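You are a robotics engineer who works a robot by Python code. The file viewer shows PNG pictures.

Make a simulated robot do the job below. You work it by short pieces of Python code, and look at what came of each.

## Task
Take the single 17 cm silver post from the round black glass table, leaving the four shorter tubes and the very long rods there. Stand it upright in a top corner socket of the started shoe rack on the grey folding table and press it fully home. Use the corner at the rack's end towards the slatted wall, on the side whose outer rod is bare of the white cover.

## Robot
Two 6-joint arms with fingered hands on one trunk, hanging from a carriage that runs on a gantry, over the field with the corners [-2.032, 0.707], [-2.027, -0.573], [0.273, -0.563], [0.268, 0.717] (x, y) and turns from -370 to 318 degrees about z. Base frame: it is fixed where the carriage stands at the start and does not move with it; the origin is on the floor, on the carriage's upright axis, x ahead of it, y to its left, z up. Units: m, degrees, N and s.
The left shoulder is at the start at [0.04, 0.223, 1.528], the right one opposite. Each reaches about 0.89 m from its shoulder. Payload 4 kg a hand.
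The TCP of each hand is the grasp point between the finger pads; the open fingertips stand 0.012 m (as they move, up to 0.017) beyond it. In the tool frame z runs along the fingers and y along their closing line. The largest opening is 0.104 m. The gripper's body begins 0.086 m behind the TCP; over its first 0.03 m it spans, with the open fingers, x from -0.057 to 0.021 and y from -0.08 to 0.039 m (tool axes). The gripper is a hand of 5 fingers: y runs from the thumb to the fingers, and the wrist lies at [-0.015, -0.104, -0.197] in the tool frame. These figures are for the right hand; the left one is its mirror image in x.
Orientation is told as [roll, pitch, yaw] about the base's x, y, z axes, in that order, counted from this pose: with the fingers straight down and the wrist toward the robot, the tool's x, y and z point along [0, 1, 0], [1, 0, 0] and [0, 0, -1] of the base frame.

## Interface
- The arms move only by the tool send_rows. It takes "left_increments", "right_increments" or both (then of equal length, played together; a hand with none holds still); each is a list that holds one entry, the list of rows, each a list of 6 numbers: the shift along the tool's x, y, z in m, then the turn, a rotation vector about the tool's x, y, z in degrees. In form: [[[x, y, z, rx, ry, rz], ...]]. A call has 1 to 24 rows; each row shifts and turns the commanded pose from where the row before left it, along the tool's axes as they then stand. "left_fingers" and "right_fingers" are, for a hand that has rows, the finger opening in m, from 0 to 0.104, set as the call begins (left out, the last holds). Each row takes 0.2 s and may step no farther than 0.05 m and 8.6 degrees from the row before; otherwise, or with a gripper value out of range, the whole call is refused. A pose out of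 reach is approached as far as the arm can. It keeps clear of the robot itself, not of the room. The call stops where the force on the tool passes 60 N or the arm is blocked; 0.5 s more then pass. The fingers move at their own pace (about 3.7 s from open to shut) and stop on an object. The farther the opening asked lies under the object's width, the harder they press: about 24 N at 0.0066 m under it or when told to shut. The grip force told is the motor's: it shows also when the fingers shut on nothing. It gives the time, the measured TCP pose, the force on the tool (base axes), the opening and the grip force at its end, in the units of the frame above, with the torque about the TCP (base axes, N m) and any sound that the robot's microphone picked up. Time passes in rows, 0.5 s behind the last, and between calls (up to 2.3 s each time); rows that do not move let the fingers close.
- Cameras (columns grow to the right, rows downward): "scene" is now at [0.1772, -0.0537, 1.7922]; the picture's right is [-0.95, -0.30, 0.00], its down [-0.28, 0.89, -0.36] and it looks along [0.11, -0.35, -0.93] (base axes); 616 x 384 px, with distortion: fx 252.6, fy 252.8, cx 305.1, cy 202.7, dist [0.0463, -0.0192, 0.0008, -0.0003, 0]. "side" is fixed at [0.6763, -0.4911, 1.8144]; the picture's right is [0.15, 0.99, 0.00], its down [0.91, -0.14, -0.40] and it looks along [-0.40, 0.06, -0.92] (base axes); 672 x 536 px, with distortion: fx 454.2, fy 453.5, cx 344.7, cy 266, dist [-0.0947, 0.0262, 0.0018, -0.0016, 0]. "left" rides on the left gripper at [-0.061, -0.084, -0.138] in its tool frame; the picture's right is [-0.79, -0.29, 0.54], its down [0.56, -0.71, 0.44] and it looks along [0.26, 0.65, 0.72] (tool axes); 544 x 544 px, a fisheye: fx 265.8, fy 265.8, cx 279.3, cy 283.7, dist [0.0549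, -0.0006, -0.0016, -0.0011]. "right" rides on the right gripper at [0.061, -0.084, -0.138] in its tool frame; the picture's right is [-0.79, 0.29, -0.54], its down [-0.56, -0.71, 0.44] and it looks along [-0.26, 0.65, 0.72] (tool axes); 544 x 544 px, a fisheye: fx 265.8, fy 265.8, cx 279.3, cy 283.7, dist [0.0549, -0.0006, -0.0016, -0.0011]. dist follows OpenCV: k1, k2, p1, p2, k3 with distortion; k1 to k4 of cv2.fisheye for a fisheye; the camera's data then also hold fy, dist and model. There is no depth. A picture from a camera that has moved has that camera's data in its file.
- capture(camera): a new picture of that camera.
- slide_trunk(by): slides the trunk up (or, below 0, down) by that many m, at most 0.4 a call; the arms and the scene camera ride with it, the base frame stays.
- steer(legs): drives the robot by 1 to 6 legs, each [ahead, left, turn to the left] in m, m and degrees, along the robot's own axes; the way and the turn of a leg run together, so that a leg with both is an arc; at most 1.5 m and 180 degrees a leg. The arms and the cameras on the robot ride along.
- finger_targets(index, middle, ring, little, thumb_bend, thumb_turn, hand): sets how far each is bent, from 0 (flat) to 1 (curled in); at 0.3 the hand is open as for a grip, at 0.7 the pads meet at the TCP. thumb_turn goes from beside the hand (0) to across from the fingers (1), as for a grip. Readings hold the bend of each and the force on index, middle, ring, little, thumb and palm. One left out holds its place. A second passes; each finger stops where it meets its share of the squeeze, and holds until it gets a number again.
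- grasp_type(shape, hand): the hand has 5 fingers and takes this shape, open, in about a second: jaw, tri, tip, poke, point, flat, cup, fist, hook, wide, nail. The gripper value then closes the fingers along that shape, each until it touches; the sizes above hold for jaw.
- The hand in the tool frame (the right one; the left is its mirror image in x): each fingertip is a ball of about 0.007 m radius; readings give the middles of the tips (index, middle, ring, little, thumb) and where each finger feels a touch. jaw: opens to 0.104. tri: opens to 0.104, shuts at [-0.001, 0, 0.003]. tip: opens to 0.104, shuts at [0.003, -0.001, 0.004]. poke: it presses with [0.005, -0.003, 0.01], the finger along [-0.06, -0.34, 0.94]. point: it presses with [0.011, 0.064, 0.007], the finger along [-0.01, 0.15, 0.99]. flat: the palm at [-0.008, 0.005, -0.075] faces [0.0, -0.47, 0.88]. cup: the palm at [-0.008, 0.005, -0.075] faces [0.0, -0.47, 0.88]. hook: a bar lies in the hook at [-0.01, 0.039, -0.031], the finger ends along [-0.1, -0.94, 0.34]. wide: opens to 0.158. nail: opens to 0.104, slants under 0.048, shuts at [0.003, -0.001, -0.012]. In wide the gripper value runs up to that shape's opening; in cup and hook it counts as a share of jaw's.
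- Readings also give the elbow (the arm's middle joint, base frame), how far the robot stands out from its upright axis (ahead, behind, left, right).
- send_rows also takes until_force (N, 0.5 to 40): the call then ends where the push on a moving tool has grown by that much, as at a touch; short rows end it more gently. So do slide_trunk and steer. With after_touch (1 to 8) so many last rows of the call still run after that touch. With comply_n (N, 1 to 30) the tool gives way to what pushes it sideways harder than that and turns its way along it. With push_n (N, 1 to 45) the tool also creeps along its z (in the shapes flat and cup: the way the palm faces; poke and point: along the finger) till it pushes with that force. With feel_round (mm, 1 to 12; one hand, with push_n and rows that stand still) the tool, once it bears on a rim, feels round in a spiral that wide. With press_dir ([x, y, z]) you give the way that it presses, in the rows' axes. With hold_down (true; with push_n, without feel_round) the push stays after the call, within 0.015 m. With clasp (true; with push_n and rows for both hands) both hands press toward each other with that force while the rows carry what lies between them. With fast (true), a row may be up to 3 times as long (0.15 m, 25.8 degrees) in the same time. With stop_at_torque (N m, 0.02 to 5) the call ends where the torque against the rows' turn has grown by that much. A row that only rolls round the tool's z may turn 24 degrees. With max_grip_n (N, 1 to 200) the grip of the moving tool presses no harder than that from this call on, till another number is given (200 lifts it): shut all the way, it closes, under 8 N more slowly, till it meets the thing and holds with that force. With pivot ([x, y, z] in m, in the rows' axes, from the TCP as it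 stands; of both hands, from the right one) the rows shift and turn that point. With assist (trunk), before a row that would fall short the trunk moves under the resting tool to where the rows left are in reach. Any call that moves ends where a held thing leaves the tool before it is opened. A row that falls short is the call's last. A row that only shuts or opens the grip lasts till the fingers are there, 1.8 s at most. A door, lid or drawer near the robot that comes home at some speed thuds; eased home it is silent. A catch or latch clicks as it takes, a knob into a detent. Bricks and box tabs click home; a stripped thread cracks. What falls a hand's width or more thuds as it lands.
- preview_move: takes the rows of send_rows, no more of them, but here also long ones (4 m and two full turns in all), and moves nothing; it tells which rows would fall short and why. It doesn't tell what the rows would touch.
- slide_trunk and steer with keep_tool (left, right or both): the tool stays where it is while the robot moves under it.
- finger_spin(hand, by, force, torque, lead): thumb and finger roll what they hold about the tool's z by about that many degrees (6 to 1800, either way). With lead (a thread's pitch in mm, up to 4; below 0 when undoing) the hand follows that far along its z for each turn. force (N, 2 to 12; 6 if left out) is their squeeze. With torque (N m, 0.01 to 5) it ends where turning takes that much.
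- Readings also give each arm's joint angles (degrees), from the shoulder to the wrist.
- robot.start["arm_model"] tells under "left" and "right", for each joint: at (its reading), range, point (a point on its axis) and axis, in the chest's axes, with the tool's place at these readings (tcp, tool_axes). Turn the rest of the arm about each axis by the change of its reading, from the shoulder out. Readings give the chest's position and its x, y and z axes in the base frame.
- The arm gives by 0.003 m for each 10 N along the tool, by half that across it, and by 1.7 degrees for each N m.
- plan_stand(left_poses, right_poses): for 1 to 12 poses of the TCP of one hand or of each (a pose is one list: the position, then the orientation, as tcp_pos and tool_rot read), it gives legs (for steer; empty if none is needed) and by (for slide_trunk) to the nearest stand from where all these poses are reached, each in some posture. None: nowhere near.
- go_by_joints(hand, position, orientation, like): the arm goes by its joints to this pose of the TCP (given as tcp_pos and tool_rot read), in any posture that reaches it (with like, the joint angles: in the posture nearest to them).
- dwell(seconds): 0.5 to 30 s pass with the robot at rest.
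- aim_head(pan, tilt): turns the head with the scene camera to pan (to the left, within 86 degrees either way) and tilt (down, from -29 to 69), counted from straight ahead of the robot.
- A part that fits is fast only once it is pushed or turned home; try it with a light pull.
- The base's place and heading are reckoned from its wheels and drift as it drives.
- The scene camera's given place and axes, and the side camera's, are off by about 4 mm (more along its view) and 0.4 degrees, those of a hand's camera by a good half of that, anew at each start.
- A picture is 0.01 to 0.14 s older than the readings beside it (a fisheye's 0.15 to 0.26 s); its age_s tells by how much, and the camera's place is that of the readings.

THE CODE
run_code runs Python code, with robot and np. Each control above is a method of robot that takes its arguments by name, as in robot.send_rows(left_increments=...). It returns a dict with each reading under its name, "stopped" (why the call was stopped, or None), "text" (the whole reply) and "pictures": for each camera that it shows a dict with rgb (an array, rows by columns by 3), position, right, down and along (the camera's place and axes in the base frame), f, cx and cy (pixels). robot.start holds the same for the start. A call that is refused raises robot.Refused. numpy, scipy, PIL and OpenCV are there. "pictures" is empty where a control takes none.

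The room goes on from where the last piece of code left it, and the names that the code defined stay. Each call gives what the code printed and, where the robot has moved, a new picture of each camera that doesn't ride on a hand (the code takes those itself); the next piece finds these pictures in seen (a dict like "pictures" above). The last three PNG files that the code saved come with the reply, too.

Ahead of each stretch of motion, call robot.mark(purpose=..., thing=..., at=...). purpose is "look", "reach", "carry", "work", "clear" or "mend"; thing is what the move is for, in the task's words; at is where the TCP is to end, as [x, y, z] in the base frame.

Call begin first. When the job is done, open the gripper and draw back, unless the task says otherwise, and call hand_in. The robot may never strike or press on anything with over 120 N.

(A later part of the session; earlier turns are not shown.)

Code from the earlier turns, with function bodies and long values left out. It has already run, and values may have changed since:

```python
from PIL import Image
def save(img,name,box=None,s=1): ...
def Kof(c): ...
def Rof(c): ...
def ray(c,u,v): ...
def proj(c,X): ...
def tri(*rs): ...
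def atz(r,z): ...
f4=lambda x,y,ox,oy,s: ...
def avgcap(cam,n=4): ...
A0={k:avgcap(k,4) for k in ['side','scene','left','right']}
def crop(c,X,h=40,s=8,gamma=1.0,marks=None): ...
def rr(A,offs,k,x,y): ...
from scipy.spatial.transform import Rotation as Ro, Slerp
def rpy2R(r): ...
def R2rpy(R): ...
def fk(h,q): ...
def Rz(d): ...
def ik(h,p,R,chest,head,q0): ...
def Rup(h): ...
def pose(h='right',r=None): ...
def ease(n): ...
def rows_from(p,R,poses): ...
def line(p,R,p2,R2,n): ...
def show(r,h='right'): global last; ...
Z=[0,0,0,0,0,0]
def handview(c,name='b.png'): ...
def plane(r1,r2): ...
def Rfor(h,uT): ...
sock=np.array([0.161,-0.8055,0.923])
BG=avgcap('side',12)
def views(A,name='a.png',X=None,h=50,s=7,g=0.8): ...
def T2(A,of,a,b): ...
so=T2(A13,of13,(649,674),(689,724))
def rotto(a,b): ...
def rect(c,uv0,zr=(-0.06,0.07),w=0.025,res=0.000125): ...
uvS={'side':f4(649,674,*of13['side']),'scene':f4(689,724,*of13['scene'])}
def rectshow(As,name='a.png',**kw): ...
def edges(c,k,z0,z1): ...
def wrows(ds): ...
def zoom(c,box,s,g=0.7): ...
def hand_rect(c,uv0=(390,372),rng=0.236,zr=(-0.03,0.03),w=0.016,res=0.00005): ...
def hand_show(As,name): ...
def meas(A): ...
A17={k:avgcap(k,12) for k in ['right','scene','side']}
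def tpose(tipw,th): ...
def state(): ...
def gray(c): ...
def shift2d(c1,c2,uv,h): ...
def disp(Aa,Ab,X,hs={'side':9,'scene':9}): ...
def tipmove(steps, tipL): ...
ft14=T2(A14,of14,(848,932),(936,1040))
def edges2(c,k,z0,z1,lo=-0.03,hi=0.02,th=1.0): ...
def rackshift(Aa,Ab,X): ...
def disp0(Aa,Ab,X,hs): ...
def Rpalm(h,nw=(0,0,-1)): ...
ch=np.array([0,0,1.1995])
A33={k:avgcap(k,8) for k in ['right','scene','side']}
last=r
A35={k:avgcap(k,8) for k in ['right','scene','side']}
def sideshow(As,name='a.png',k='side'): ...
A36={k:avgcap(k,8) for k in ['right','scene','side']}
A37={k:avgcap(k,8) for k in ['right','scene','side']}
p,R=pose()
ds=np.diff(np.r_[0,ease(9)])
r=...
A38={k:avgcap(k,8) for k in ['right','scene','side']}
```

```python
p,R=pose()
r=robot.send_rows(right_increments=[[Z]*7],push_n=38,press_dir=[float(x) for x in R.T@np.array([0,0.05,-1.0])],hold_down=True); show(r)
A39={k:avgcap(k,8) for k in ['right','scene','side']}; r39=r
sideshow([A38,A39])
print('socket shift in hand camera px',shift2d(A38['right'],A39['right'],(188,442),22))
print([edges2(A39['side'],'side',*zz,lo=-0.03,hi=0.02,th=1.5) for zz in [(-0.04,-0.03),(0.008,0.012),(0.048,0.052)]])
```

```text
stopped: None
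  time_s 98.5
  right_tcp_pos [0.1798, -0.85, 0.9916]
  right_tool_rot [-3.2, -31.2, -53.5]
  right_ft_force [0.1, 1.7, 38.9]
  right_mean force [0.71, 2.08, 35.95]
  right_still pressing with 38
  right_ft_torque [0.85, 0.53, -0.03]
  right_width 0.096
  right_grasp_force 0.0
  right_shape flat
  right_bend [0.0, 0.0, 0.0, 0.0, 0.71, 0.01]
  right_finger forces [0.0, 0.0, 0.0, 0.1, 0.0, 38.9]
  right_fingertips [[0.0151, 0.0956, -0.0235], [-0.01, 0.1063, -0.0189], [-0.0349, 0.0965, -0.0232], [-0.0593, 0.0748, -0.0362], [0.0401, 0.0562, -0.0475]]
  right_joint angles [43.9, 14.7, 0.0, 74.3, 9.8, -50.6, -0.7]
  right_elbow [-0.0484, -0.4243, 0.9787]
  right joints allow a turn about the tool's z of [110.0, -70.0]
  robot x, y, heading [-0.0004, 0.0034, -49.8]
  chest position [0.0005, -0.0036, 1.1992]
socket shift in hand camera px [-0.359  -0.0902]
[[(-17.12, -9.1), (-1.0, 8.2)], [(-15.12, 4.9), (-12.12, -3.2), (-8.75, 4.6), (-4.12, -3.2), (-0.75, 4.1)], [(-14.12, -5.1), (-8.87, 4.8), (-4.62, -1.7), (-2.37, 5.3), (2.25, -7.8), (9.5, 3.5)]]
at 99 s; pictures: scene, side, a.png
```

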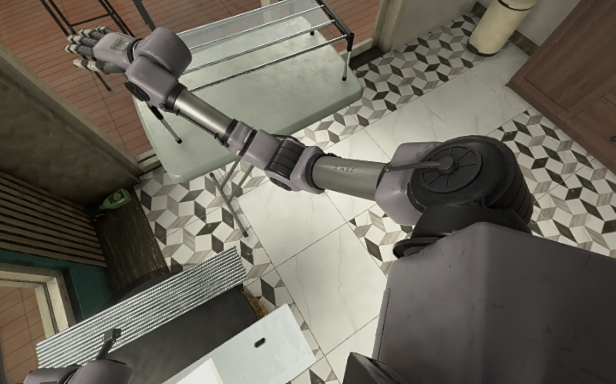

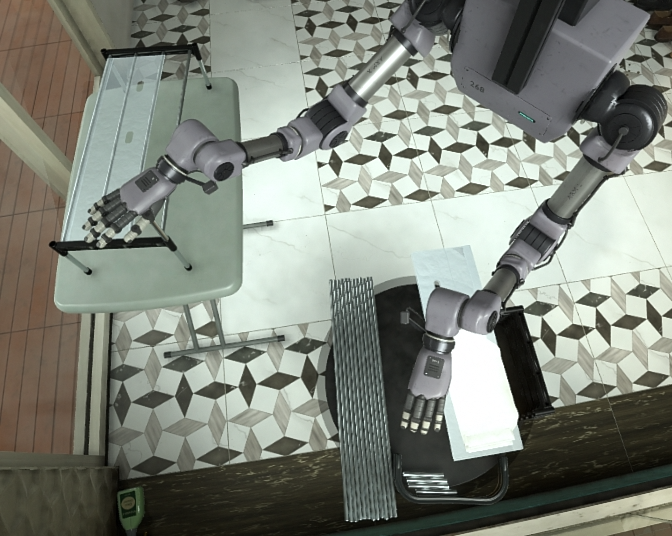

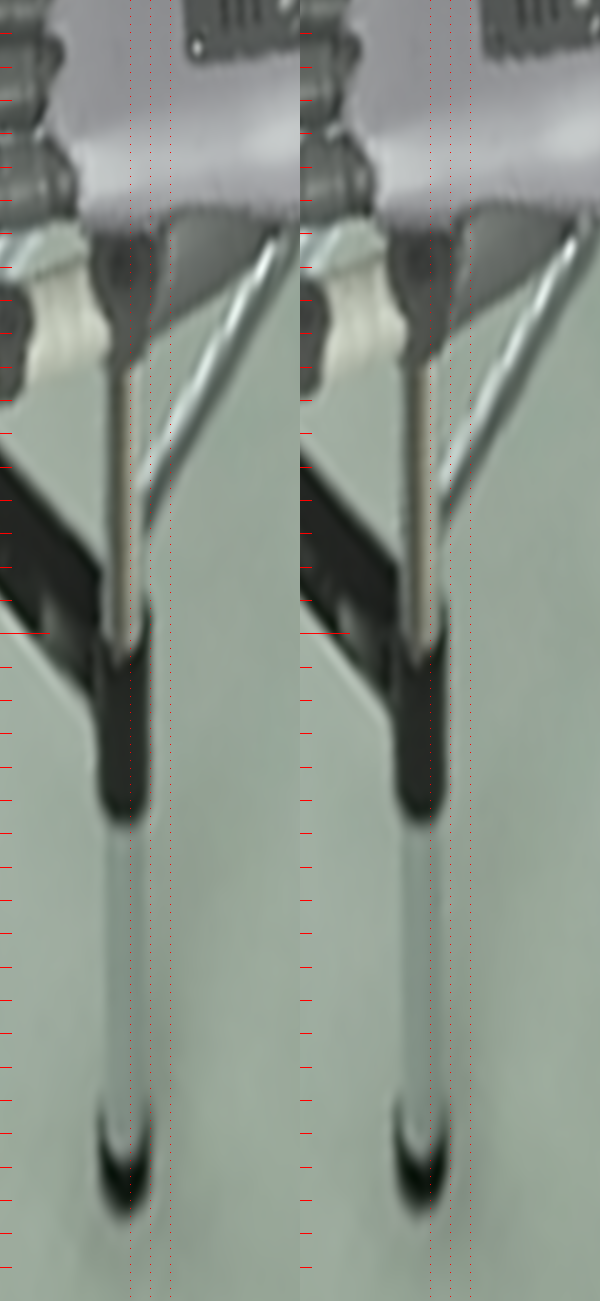

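```python
topF=np.array([0.1572,-0.8227,0.9206+0.144]); Rd=rpy2R([0,0,-55])
p,R=pose(); p2=topF+[0,0,0.03]; rv=Ro.from_matrix(R.T@Rd).as_rotvec()
print([ik('right',x,Rd,ch,-49.8,last['right_joint angles'])[:2] for x in (p2,topF-[0,0,0.02])])
ps=[(p+[0,0,0.005],R),(p+[0,0,0.014],R)]
zs=np.array([0.15,0.32,0.5,0.66,0.8,0.9,0.97,1])
for s,sz in zip(ease(8),zs):
    b=p+[0,0,0.014]; ps.append((b+(p2-b)*np.array([s,s,sz]),R@Ro.from_rotvec(rv*s).as_matrix()))
robot.mark(purpose='reach',thing='17 cm silver post, to try it with a light pull',at=[float(x) for x in topF-[0,0,0.018]])
r=robot.send_rows(right_increments=[rows_from(p,R,ps)]); show(r)
A40={k:avgcap(k,10) for k in ['right','scene','side']}; r40=r
rectshow([A17,A40],'a.png',zr=(-0.06,0.19),res=0.0002,w=0.04); save(A40['right']['rgb'],'b.png',None,2)
```

```text
[(array([ 74.4365,  13.5469,   0.    ,  50.9434,   7.6134, -88.8208,
        -4.2834]), np.float64(6.152532719124143e-12)), (array([ 68.1589,  13.8412,   0.    ,  54.005 ,   8.725 , -85.6719,
        -3.7258]), np.float64(4.3939824849389204e-13))]
stopped: None
  time_s 101.8
  right_tcp_pos [0.1555, -0.8182, 1.0678]
  right_tool_rot [0.2, 0.4, -54.8]
  right_ft_force [1.2, 0.0, 0.3]
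  right_ft_torque [-0.02, 0.0, -0.03]
  right_width 0.096
  right_grasp_force 0.2
  right_shape flat
  right_bend [0.0, 0.0, 0.0, 0.0, 0.71, 0.01]
  right_finger forces [0.1, 0.1, 0.0, 0.1, 0.0, 0.1]
  right_fingertips [[0.0151, 0.0956, -0.0235], [-0.01, 0.1063, -0.0189], [-0.0349, 0.0965, -0.0232], [-0.0593, 0.0748, -0.0362], [0.0401, 0.0562, -0.0475]]
  right_joint angles [70.3, 13.8, 0.0, 54.4, 8.6, -88.5, -3.8]
  right_elbow [0.0014, -0.4751, 1.1146]
  right joints allow a turn about the tool's z of [70.0, -30.0]
  robot x, y, heading [-0.0004, 0.0034, -49.8]
  chest position [-0.0003, 0.0002, 1.2002]
side right is [-0.5208  0.8537  0.    ]
scene right is [-0.9904 -0.1383  0.    ]
at 102 s; pictures: scene, side, a.png, b.png
```

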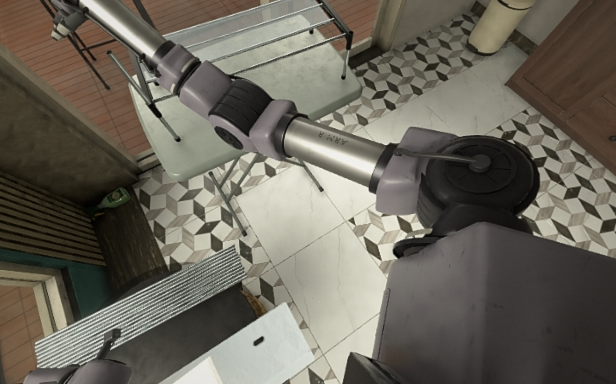

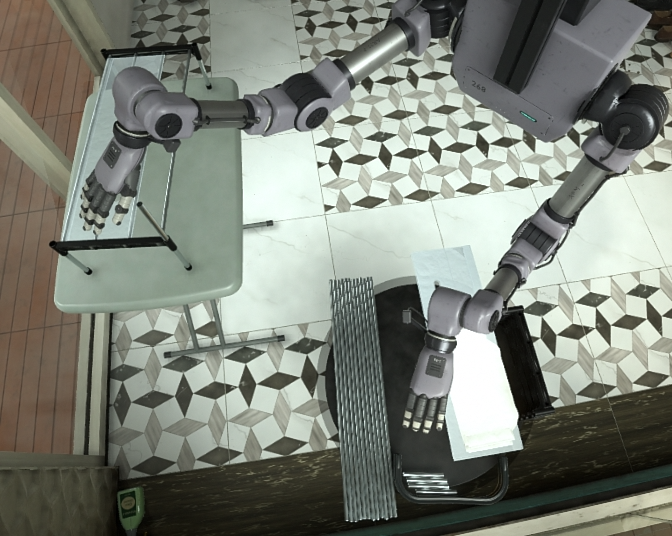

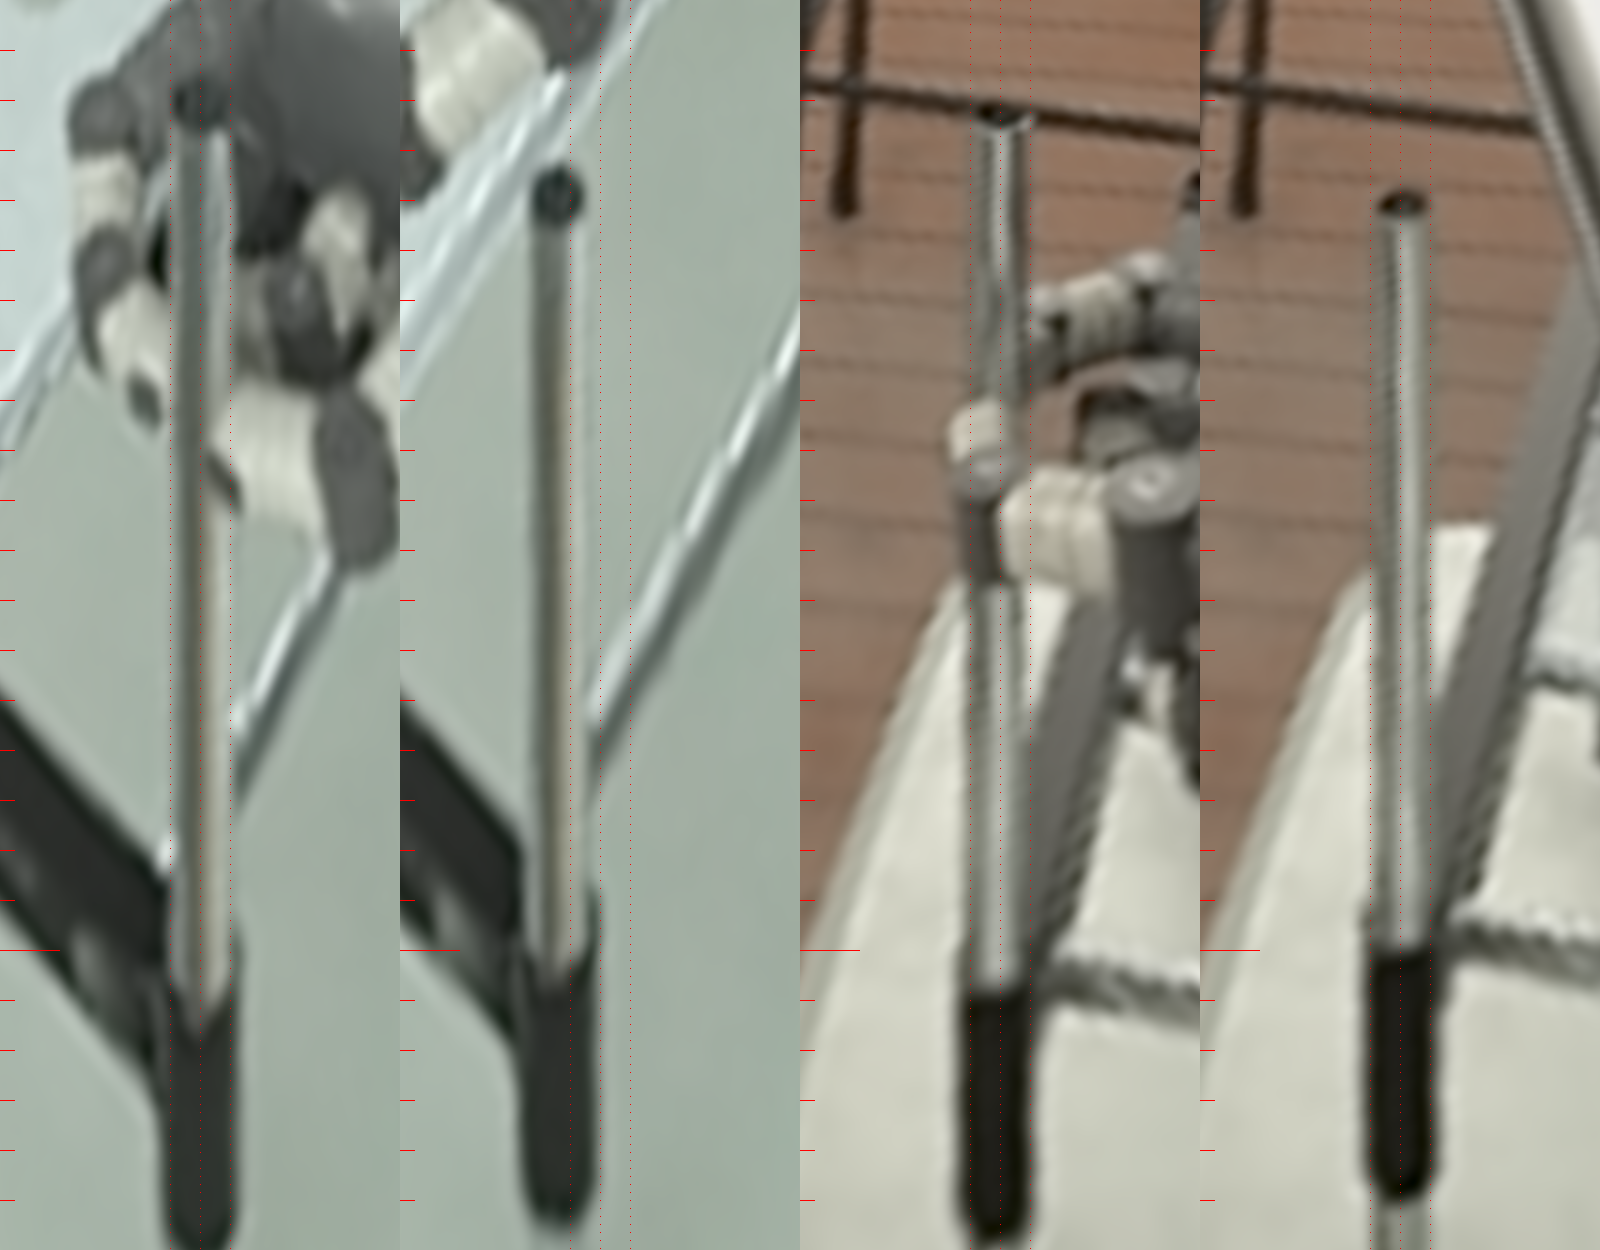

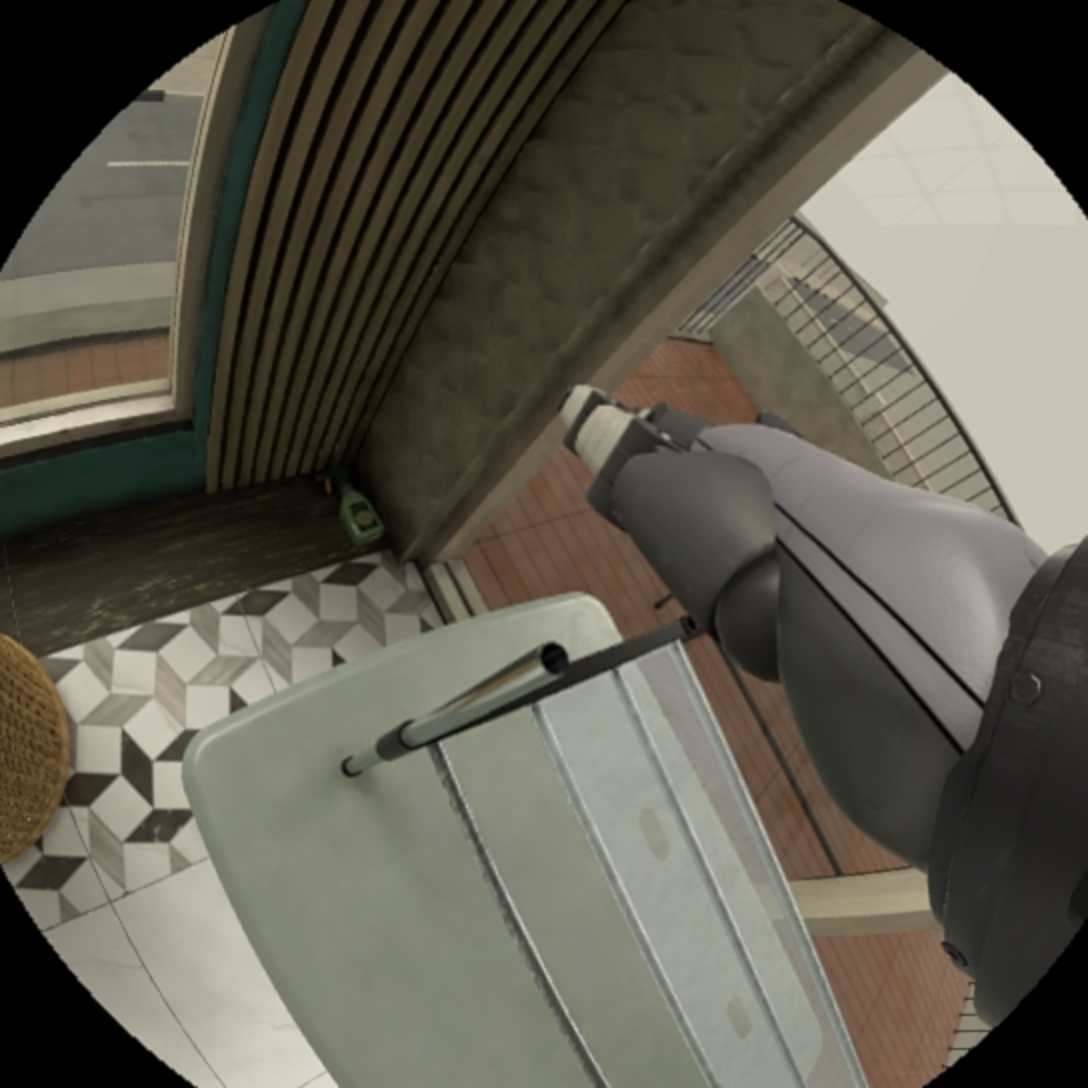

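```python
p,R=pose(); c=A40['right']; Xt=atz(ray(c,*f4(553,658,0,0,2)),1.0646); print(Xt,topF,R.T@(Xt-p))
r=robot.finger_targets(index=0.3,middle=0.3,ring=0.5,little=0.5,thumb_bend=0.3,thumb_turn=0.35,hand='right'); print(r['stopped'],r['right_fingertips'],r['right_bend'])
r=robot.grasp_type(shape='tri',hand='right'); last=r; print(r['stopped'],r['right_fingertips'],r['right_bend'])
A41={k:avgcap(k,6) for k in ['right','scene','side']}; r41=r
print('foot',rackshift(A40,A41,ft14[0]+[0,-0.01,0])); save(A41['right']['rgb'],'b.png',None,2)
```

```text
[ 0.1604 -0.8273  1.0646] [ 0.1572 -0.8227  1.0646] [-0.0013  0.0102  0.0031]
None [[0.014, 0.0886, -0.0159], [-0.0097, 0.0849, -0.0011], [-0.033, 0.0763, -0.0068], [-0.0562, 0.0627, -0.0245], [0.0725, 0.0264, -0.038]] [0.07, 0.14, 0.18, 0.22, 0.33, 0.18]
None [[0.0112, 0.059, 0.0018], [-0.0094, 0.0608, 0.0046], [-0.0261, -0.0069, -0.0524], [-0.0415, -0.0093, -0.0559], [0.0032, -0.0562, 0.0022]] [0.31, 0.29, 0.93, 0.92, 0.33, 0.95]
foot (array([ 0.002 , -0.0072,  0.0168]), array([0.0057]))
at 104 s; pictures: scene, side, b.png
```

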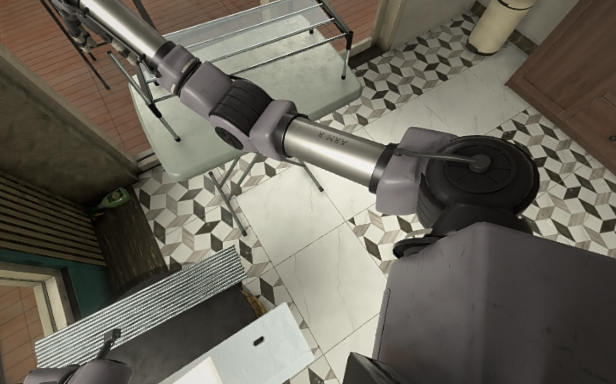

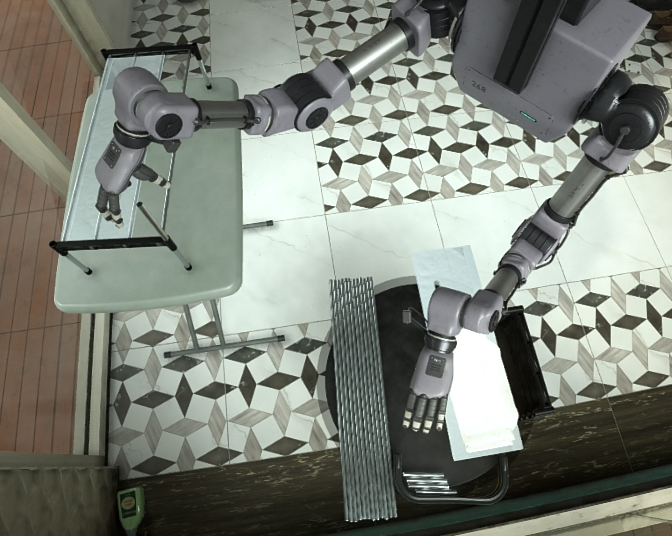

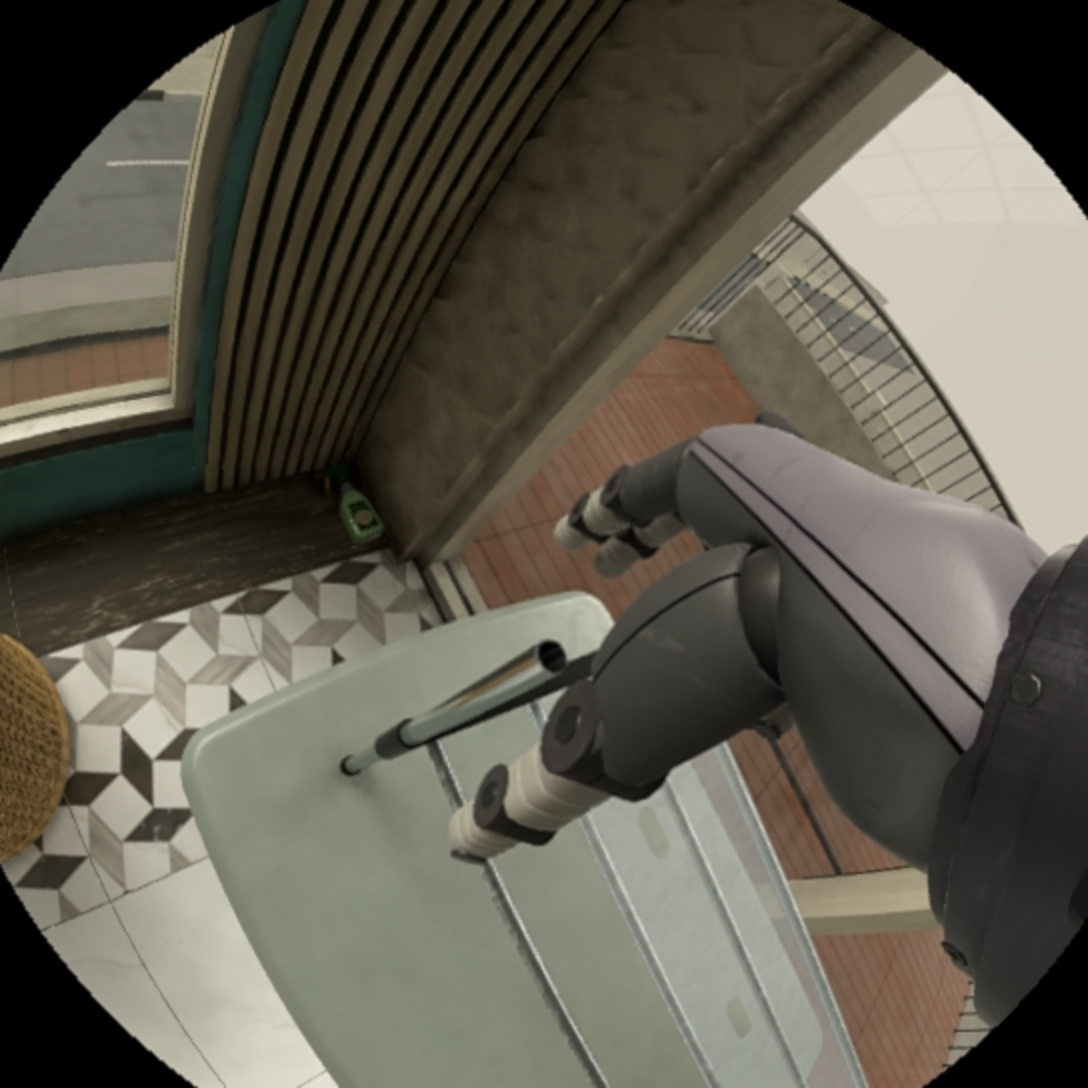

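```python
ds=np.diff(np.r_[0,ease(6)])
r=robot.send_rows(right_increments=[[[0,0.008*float(s),0.016*float(s),0,0,0] for s in ds]+[Z]*14],right_fingers=0.0,max_grip_n=10); show(r)
A42={k:avgcap(k,8) for k in ['right','scene','side']}; r42=r
print('foot after closing',rackshift(A41,A42,ft14[0]+[0,-0.01,0]))
ff=r['right_finger forces']
if r['stopped'] is None and ff[4]>4 and ff[0]+ff[1]>4:
    p,R=pose(); robot.mark(purpose='work',thing='light pull on the 17 cm silver post',at=[float(x) for x in p+[0,0,0.004]])
    r=robot.send_rows(right_increments=[[[0,0,-0.001,0,0,0]]*4+[Z]*4]); show(r)
    A43={k:avgcap(k,8) for k in ['right','scene','side']}; r43=r
    print('foot in pull',rackshift(A42,A43,ft14[0]+[0,-0.01,0]),'socket',rackshift(A42,A43,so[0]+[0,-0.01,-0.045]))
    print('socket shift in hand camera px',shift2d(A42['right'],A43['right'],(200,375),10))
    save(A43['right']['rgb'],'b.png',None,2); sideshow([A41,A42,A43])
else: save(A42['right']['rgb'],'b.png',None,2)
```

```text
stopped: None
  time_s 108.6
  right_tcp_pos [0.1607, -0.825, 1.0511]
  right_tool_rot [0.2, 0.2, -54.9]
  right_ft_force [1.2, 0.0, 0.6]
  right_mean force [0.27, -0.08, 0.05]
  right_ft_torque [0.02, -0.02, -0.06]
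  right_width 0.001
  right_grasp_force 7.5
  right_shape tri
  right_bend [0.67, 0.71, 0.99, 1.0, 0.65, 1.0]
  right_finger forces [9.8, 1.6, 0.0, 0.1, 9.8, 0.0]
  right_fingertips [[0.0059, 0.0036, 0.0045], [-0.0096, 0.0041, 0.0022], [-0.0257, -0.0075, -0.0607], [-0.0418, -0.0102, -0.0667], [-0.0011, -0.0163, 0.0044]]
  right_touch [[0.003, 0.0015, 0.0042], [-0.006, -0.0002, 0.0019], None, None, [-0.0017, -0.0111, 0.0026]]
  right_joint angles [70.1, 13.5, 0.0, 51.5, 8.4, -85.3, -4.0]
  right_elbow [0.004, -0.4757, 1.1136]
  right joints allow a turn about the tool's z of [60.0, -30.0]
  robot x, y, heading [-0.0003, 0.0034, -49.8]
  chest position [-0.0001, 0.0003, 1.2002]
foot after closing (array([-1.5822,  0.754 , -0.1923]), array([0.0569]))
stopped: None
  time_s 110.5
  right_tcp_pos [0.162, -0.825, 1.0542]
  right_tool_rot [0.1, 0.2, -54.8]
  right_ft_force [0.5, 0.5, -1.8]
  right_mean force [-0.22, 0.0, -1.54]
  right_ft_torque [-0.01, -0.01, -0.01]
  right_width 0.0002
  right_grasp_force 10.4
  right_shape tri
  right_bend [0.71, 0.69, 1.0, 1.0, 0.68, 1.0]
  right_finger forces [0.0, 6.5, 0.1, 0.0, 10.8, 0.1]
  right_fingertips [[0.0048, -0.0013, 0.0027], [-0.0105, 0.0078, 0.0039], [-0.0271, -0.0037, -0.0656], [-0.0434, -0.0071, -0.0709], [0.0001, -0.0118, 0.0021]]
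  right_touch [None, [-0.0091, 0.0039, 0.005], None, None, [-0.001, -0.0066, 0.003]]
  right_joint angles [70.5, 13.5, 0.0, 51.2, 8.4, -85.5, -4.1]
  right_elbow [0.0051, -0.4784, 1.1148]
  right joints allow a turn about the tool's z of [60.0, -30.0]
  robot x, y, heading [-0.0004, 0.0034, -49.8]
  chest position [-0.0003, 0.0004, 1.2002]
foot in pull (array([-5.6366, -4.0003,  1.5802]), array([0.0075])) socket (array([-5.4272, -4.434 ,  1.3543]), array([0.0492]))
socket shift in hand camera px [4.9513 3.1366]
at 111 s; pictures: scene, side, b.png, a.png
```

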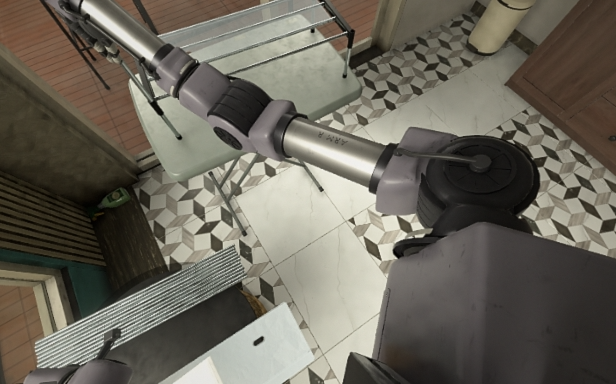

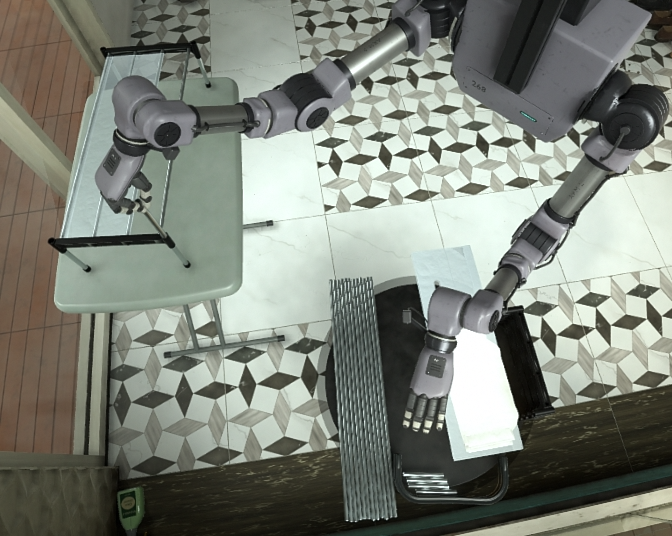

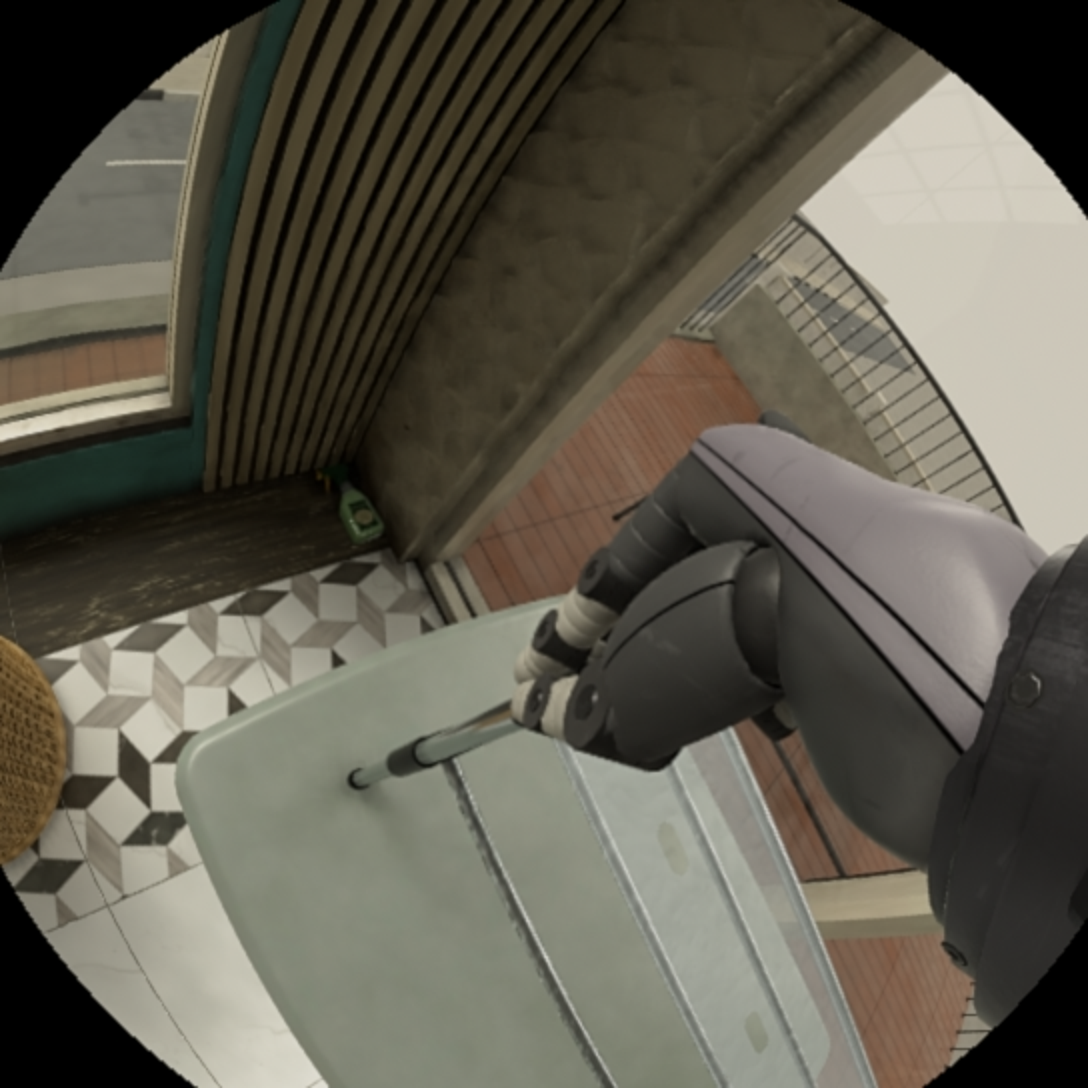

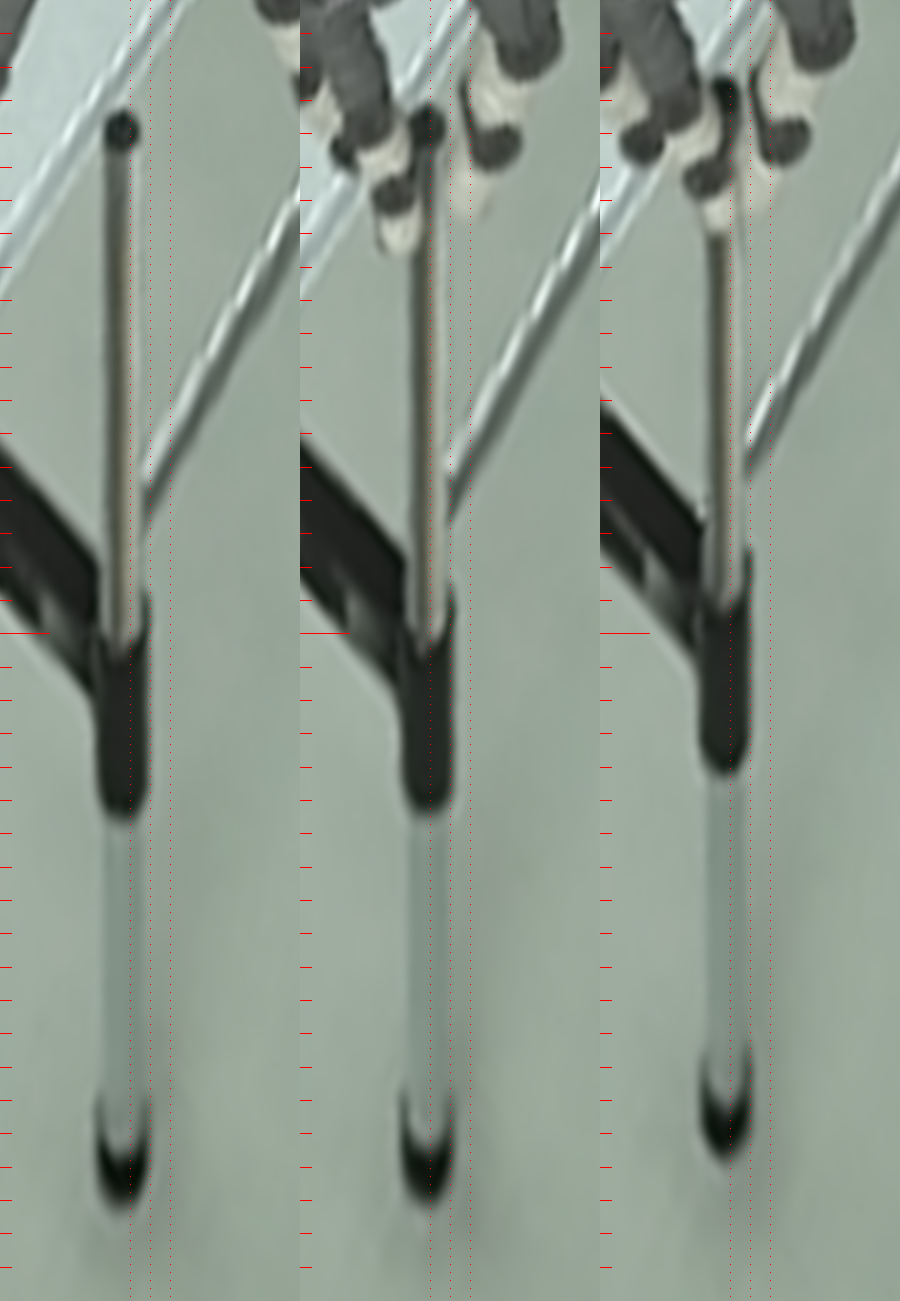

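```python
r=robot.send_rows(right_increments=[wrows([[0.002,0.003,-0.0005],[0.002,0.003,-0.001],[0.0005,0.001,-0.0022]])]); last=r; print(r['stopped'],r['right_ft_force'],r['right_finger forces'])
p,R=pose(); pend=np.array([0.13,-0.68,1.14]); Re=rpy2R([0,-15,-55])
print(ik('right',pend,Re,ch,-49.8,last['right_joint angles'])[:2])
robot.mark(purpose='clear',thing='17 cm silver post',at=[float(x) for x in pend])
rv=Ro.from_matrix(R.T@Re).as_rotvec()
ps=[(p,R)]*4
for s,sz in zip([0,0,0,0.02,0.1,0.25,0.45,0.65,0.82,0.94,1],[0.06,0.2,0.38,0.56,0.72,0.84,0.92,0.97,1,1,1]):
    ps.append((p+(pend-p)*np.array([s,s,sz]),R@Ro.from_rotvec(rv*s).as_matrix()))
r=robot.send_rows(right_increments=[rows_from(p,R,ps)],right_fingers=0.1); show(r)
A44={k:avgcap(k,10) for k in ['right','scene','side']}; r44=r
of44={}
for k,n in (('side','a.png'),('scene','b.png')):
    im,o=crop(A44[k],sock+[0,-0.008,0.025],64,9,0.8); Image.fromarray(im).save(n); of44[k]=o
print(of44)
Image.fromarray(np.hstack([zoom(c,(310,230,570,536),3,0.9) for c in (A0['side'],A44['side'])])).save('c.png')
```

```text
None [-0.3, 0.4, -0.1] [0.0, 0.1, 0.0, 0.0, 0.1, 0.0]
(array([  52.0446,   11.8583,    0.    ,  109.4031,    8.2355, -109.368 ,
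          5.9184]), np.float64(2.472687448061656e-10))
stopped: None
  time_s 115.8
  right_tcp_pos [0.129, -0.6802, 1.1403]
  right_tool_rot [-0.2, -15.0, -54.9]
  right_ft_force [-0.1, 0.7, -0.5]
  right_ft_torque [-0.03, 0.0, -0.02]
  right_width 0.0973
  right_grasp_force 0.1
  right_shape tri
  right_bend [0.32, 0.31, 0.95, 0.96, 0.33, 0.98]
  right_finger forces [0.0, 0.0, 0.1, 0.0, 0.0, 0.1]
  right_fingertips [[0.0112, 0.0551, 0.0035], [-0.0101, 0.0563, 0.0043], [-0.0258, -0.0063, -0.055], [-0.0416, -0.0106, -0.0624], [0.0005, -0.0576, 0.0011]]
  right_joint angles [52.1, 11.8, 0.0, 109.5, 8.2, -109.5, 5.7]
  right_elbow [-0.015, -0.4385, 1.0143]
  right joints allow a turn about the tool's z of [70.0, -70.0]
  robot x, y, heading [-0.0004, 0.0034, -49.8]
  chest position [-0.0002, 0.0002, 1.2002]
{'side': (98, 168, 9), 'scene': (78, 30, 9)}
at 116 s; pictures: scene, side, a.png, b.png, c.png
```

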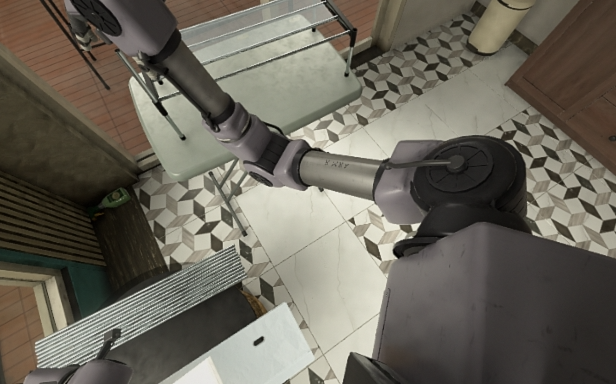

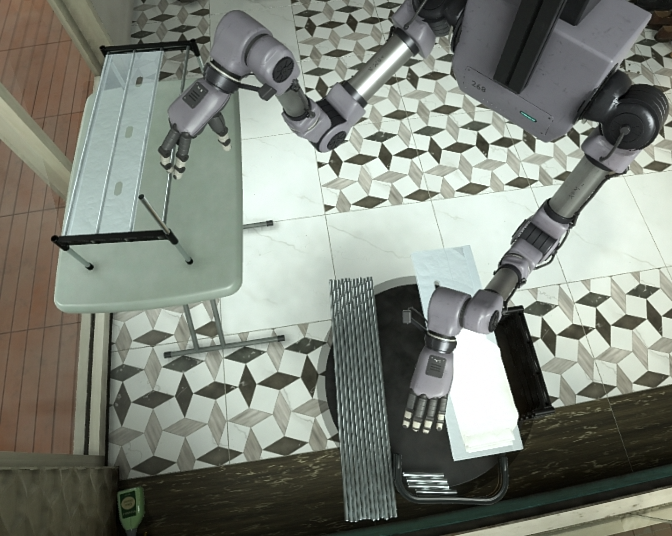

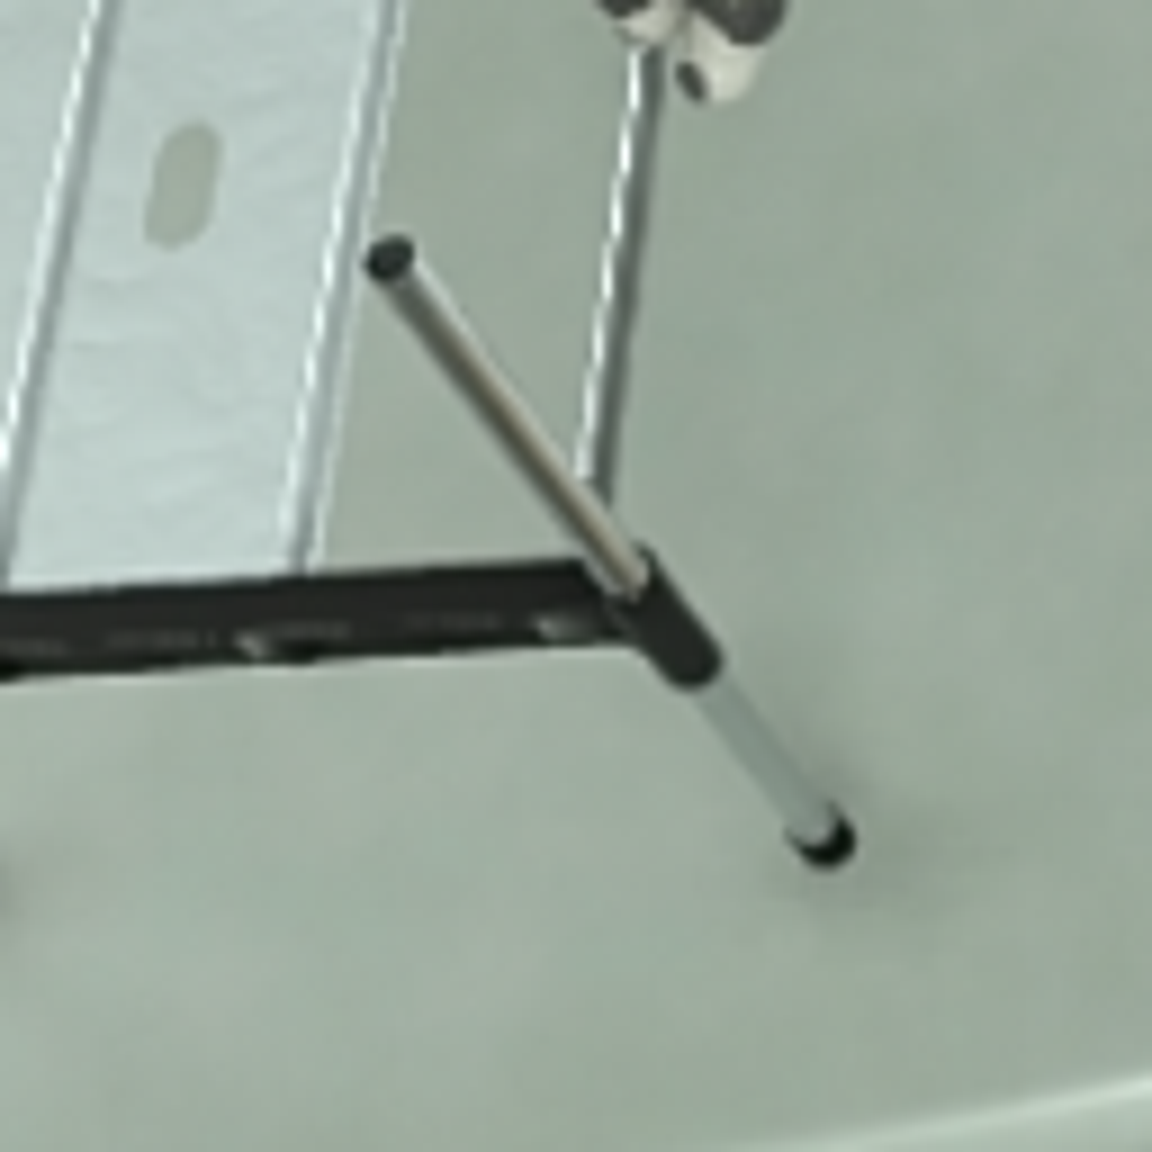

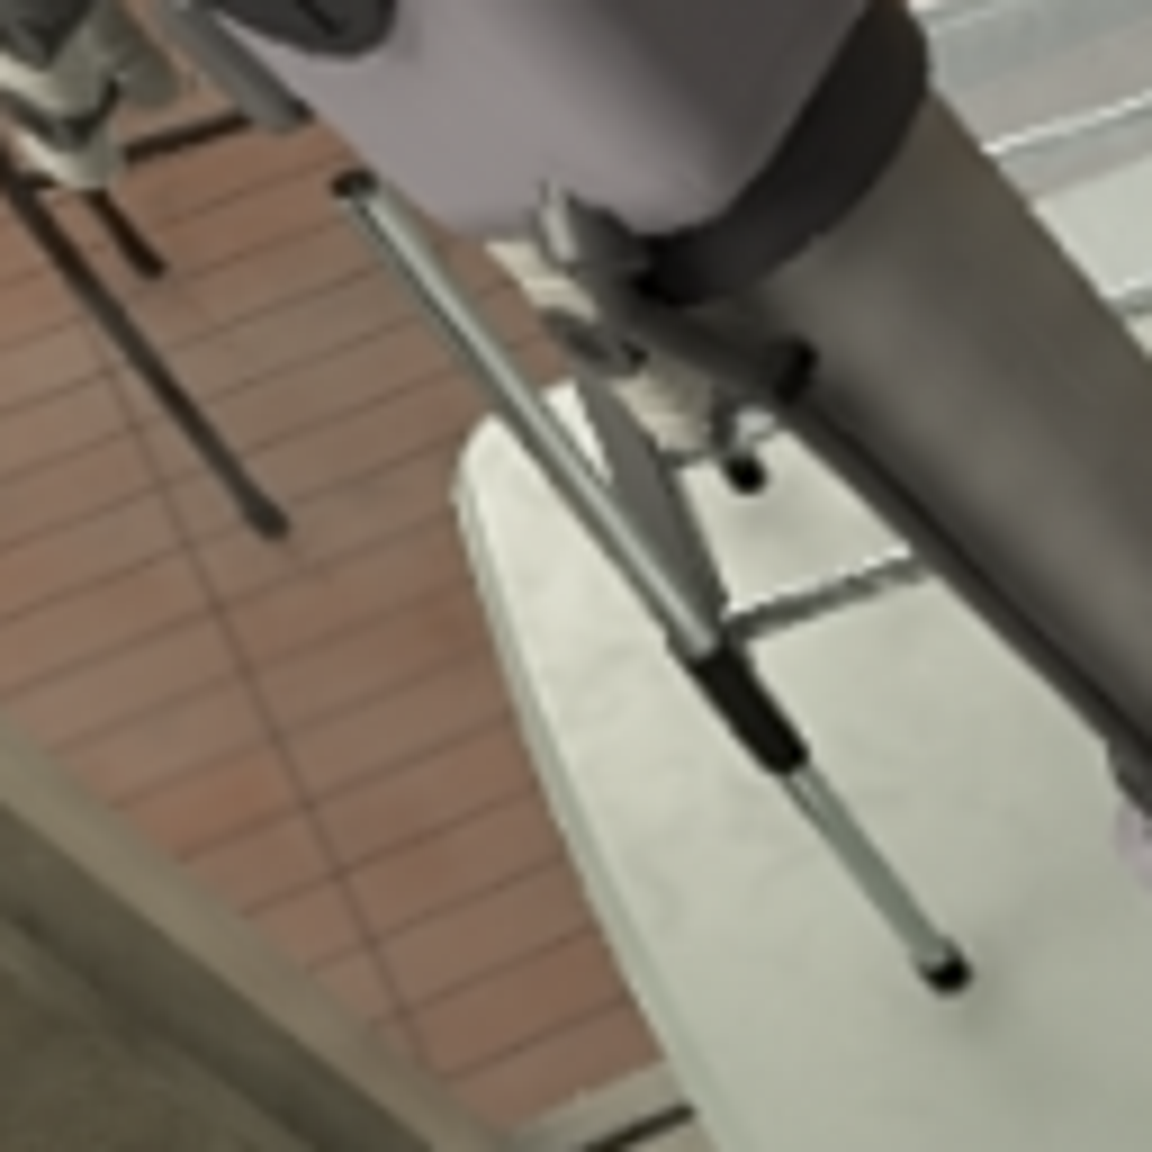

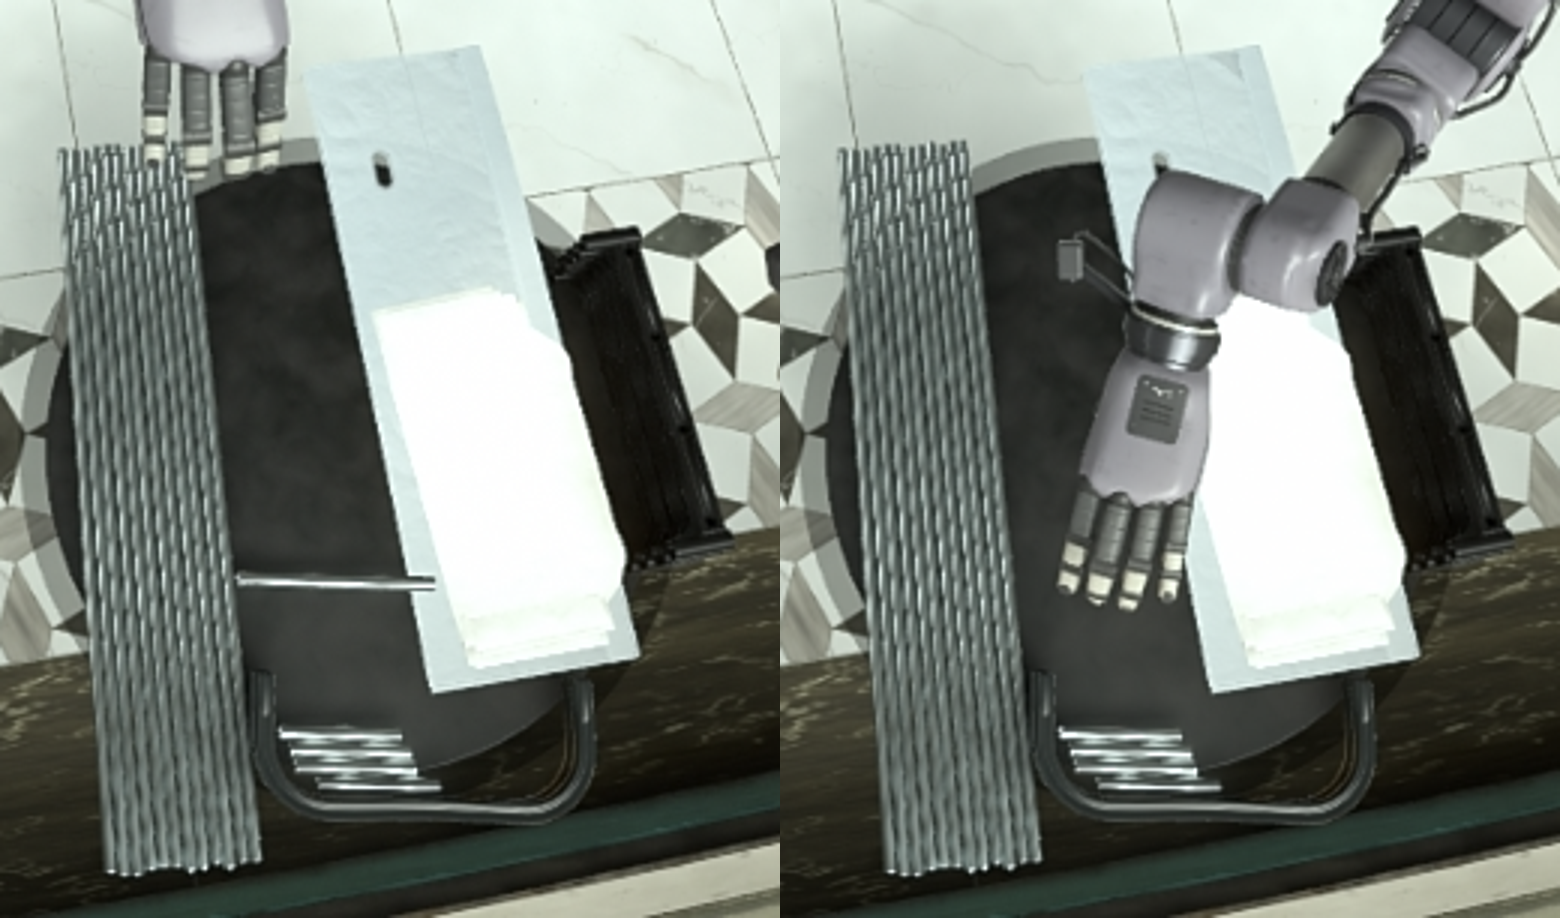

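```python
t44=T2(A44,of44,(390,259),(354,186)); f44=T2(A44,of44,(825,838),(946,971))
d=t44[0]-f44[0]; print(t44,f44)
print('lean deg',np.degrees(np.arccos(d[2]/np.linalg.norm(d))),'exposed',t44[0][2]-0.9225,'rack shift',f44[0]-ft14[0])
out=[]
def toplen(A,k):
    im,a,z,lat=rect(A[k],uvS[k],zr=(-0.2,0.19),res=0.00025,w=0.04); g=im.mean(2)
    def cen(zr,th):
        m=(z[:,None]>zr[0])&(z[:,None]<zr[1])&(np.abs(a[None,:]+0.003)<0.015)&(g<th); ii,jj=np.nonzero(m); return a[jj].mean(),z[ii].mean()
    return cen((0.135,0.185),45),cen((-0.19,-0.12),35)
for A in (A41,A44):
    t,f=toplen(A,'side'); print(np.round(t,4),np.round(f,4),round(t[1]-f[1],4))
Image.fromarray(np.hstack([zoom(c,(30,20,260,320),3,0.9) for c in (BG,A44['side'])])).save('a.png')
save(A44['scene']['rgb'],'b.png',(90,0,400,200),4); save(A44['right']['rgb'],'c.png',None,2)
```

```text
(array([ 0.1451, -0.812 ,  1.0668]), [0.002475551191266169, 0.0024755511912660684]) (array([ 0.1453, -0.8111,  0.7603]), [0.0022268759933231283, 0.0022268759933232645])
lean deg 0.17800888696531098 exposed 0.14431445177501734 rack shift [-0.0166 -0.0065  0.0001]
[-0.0088  0.1503] [-0.0083 -0.1618] 0.3121
[0.0021 0.1652] [ 0.003  -0.1399] 0.3052
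at 116 s; pictures: a.png, b.png, c.png
```

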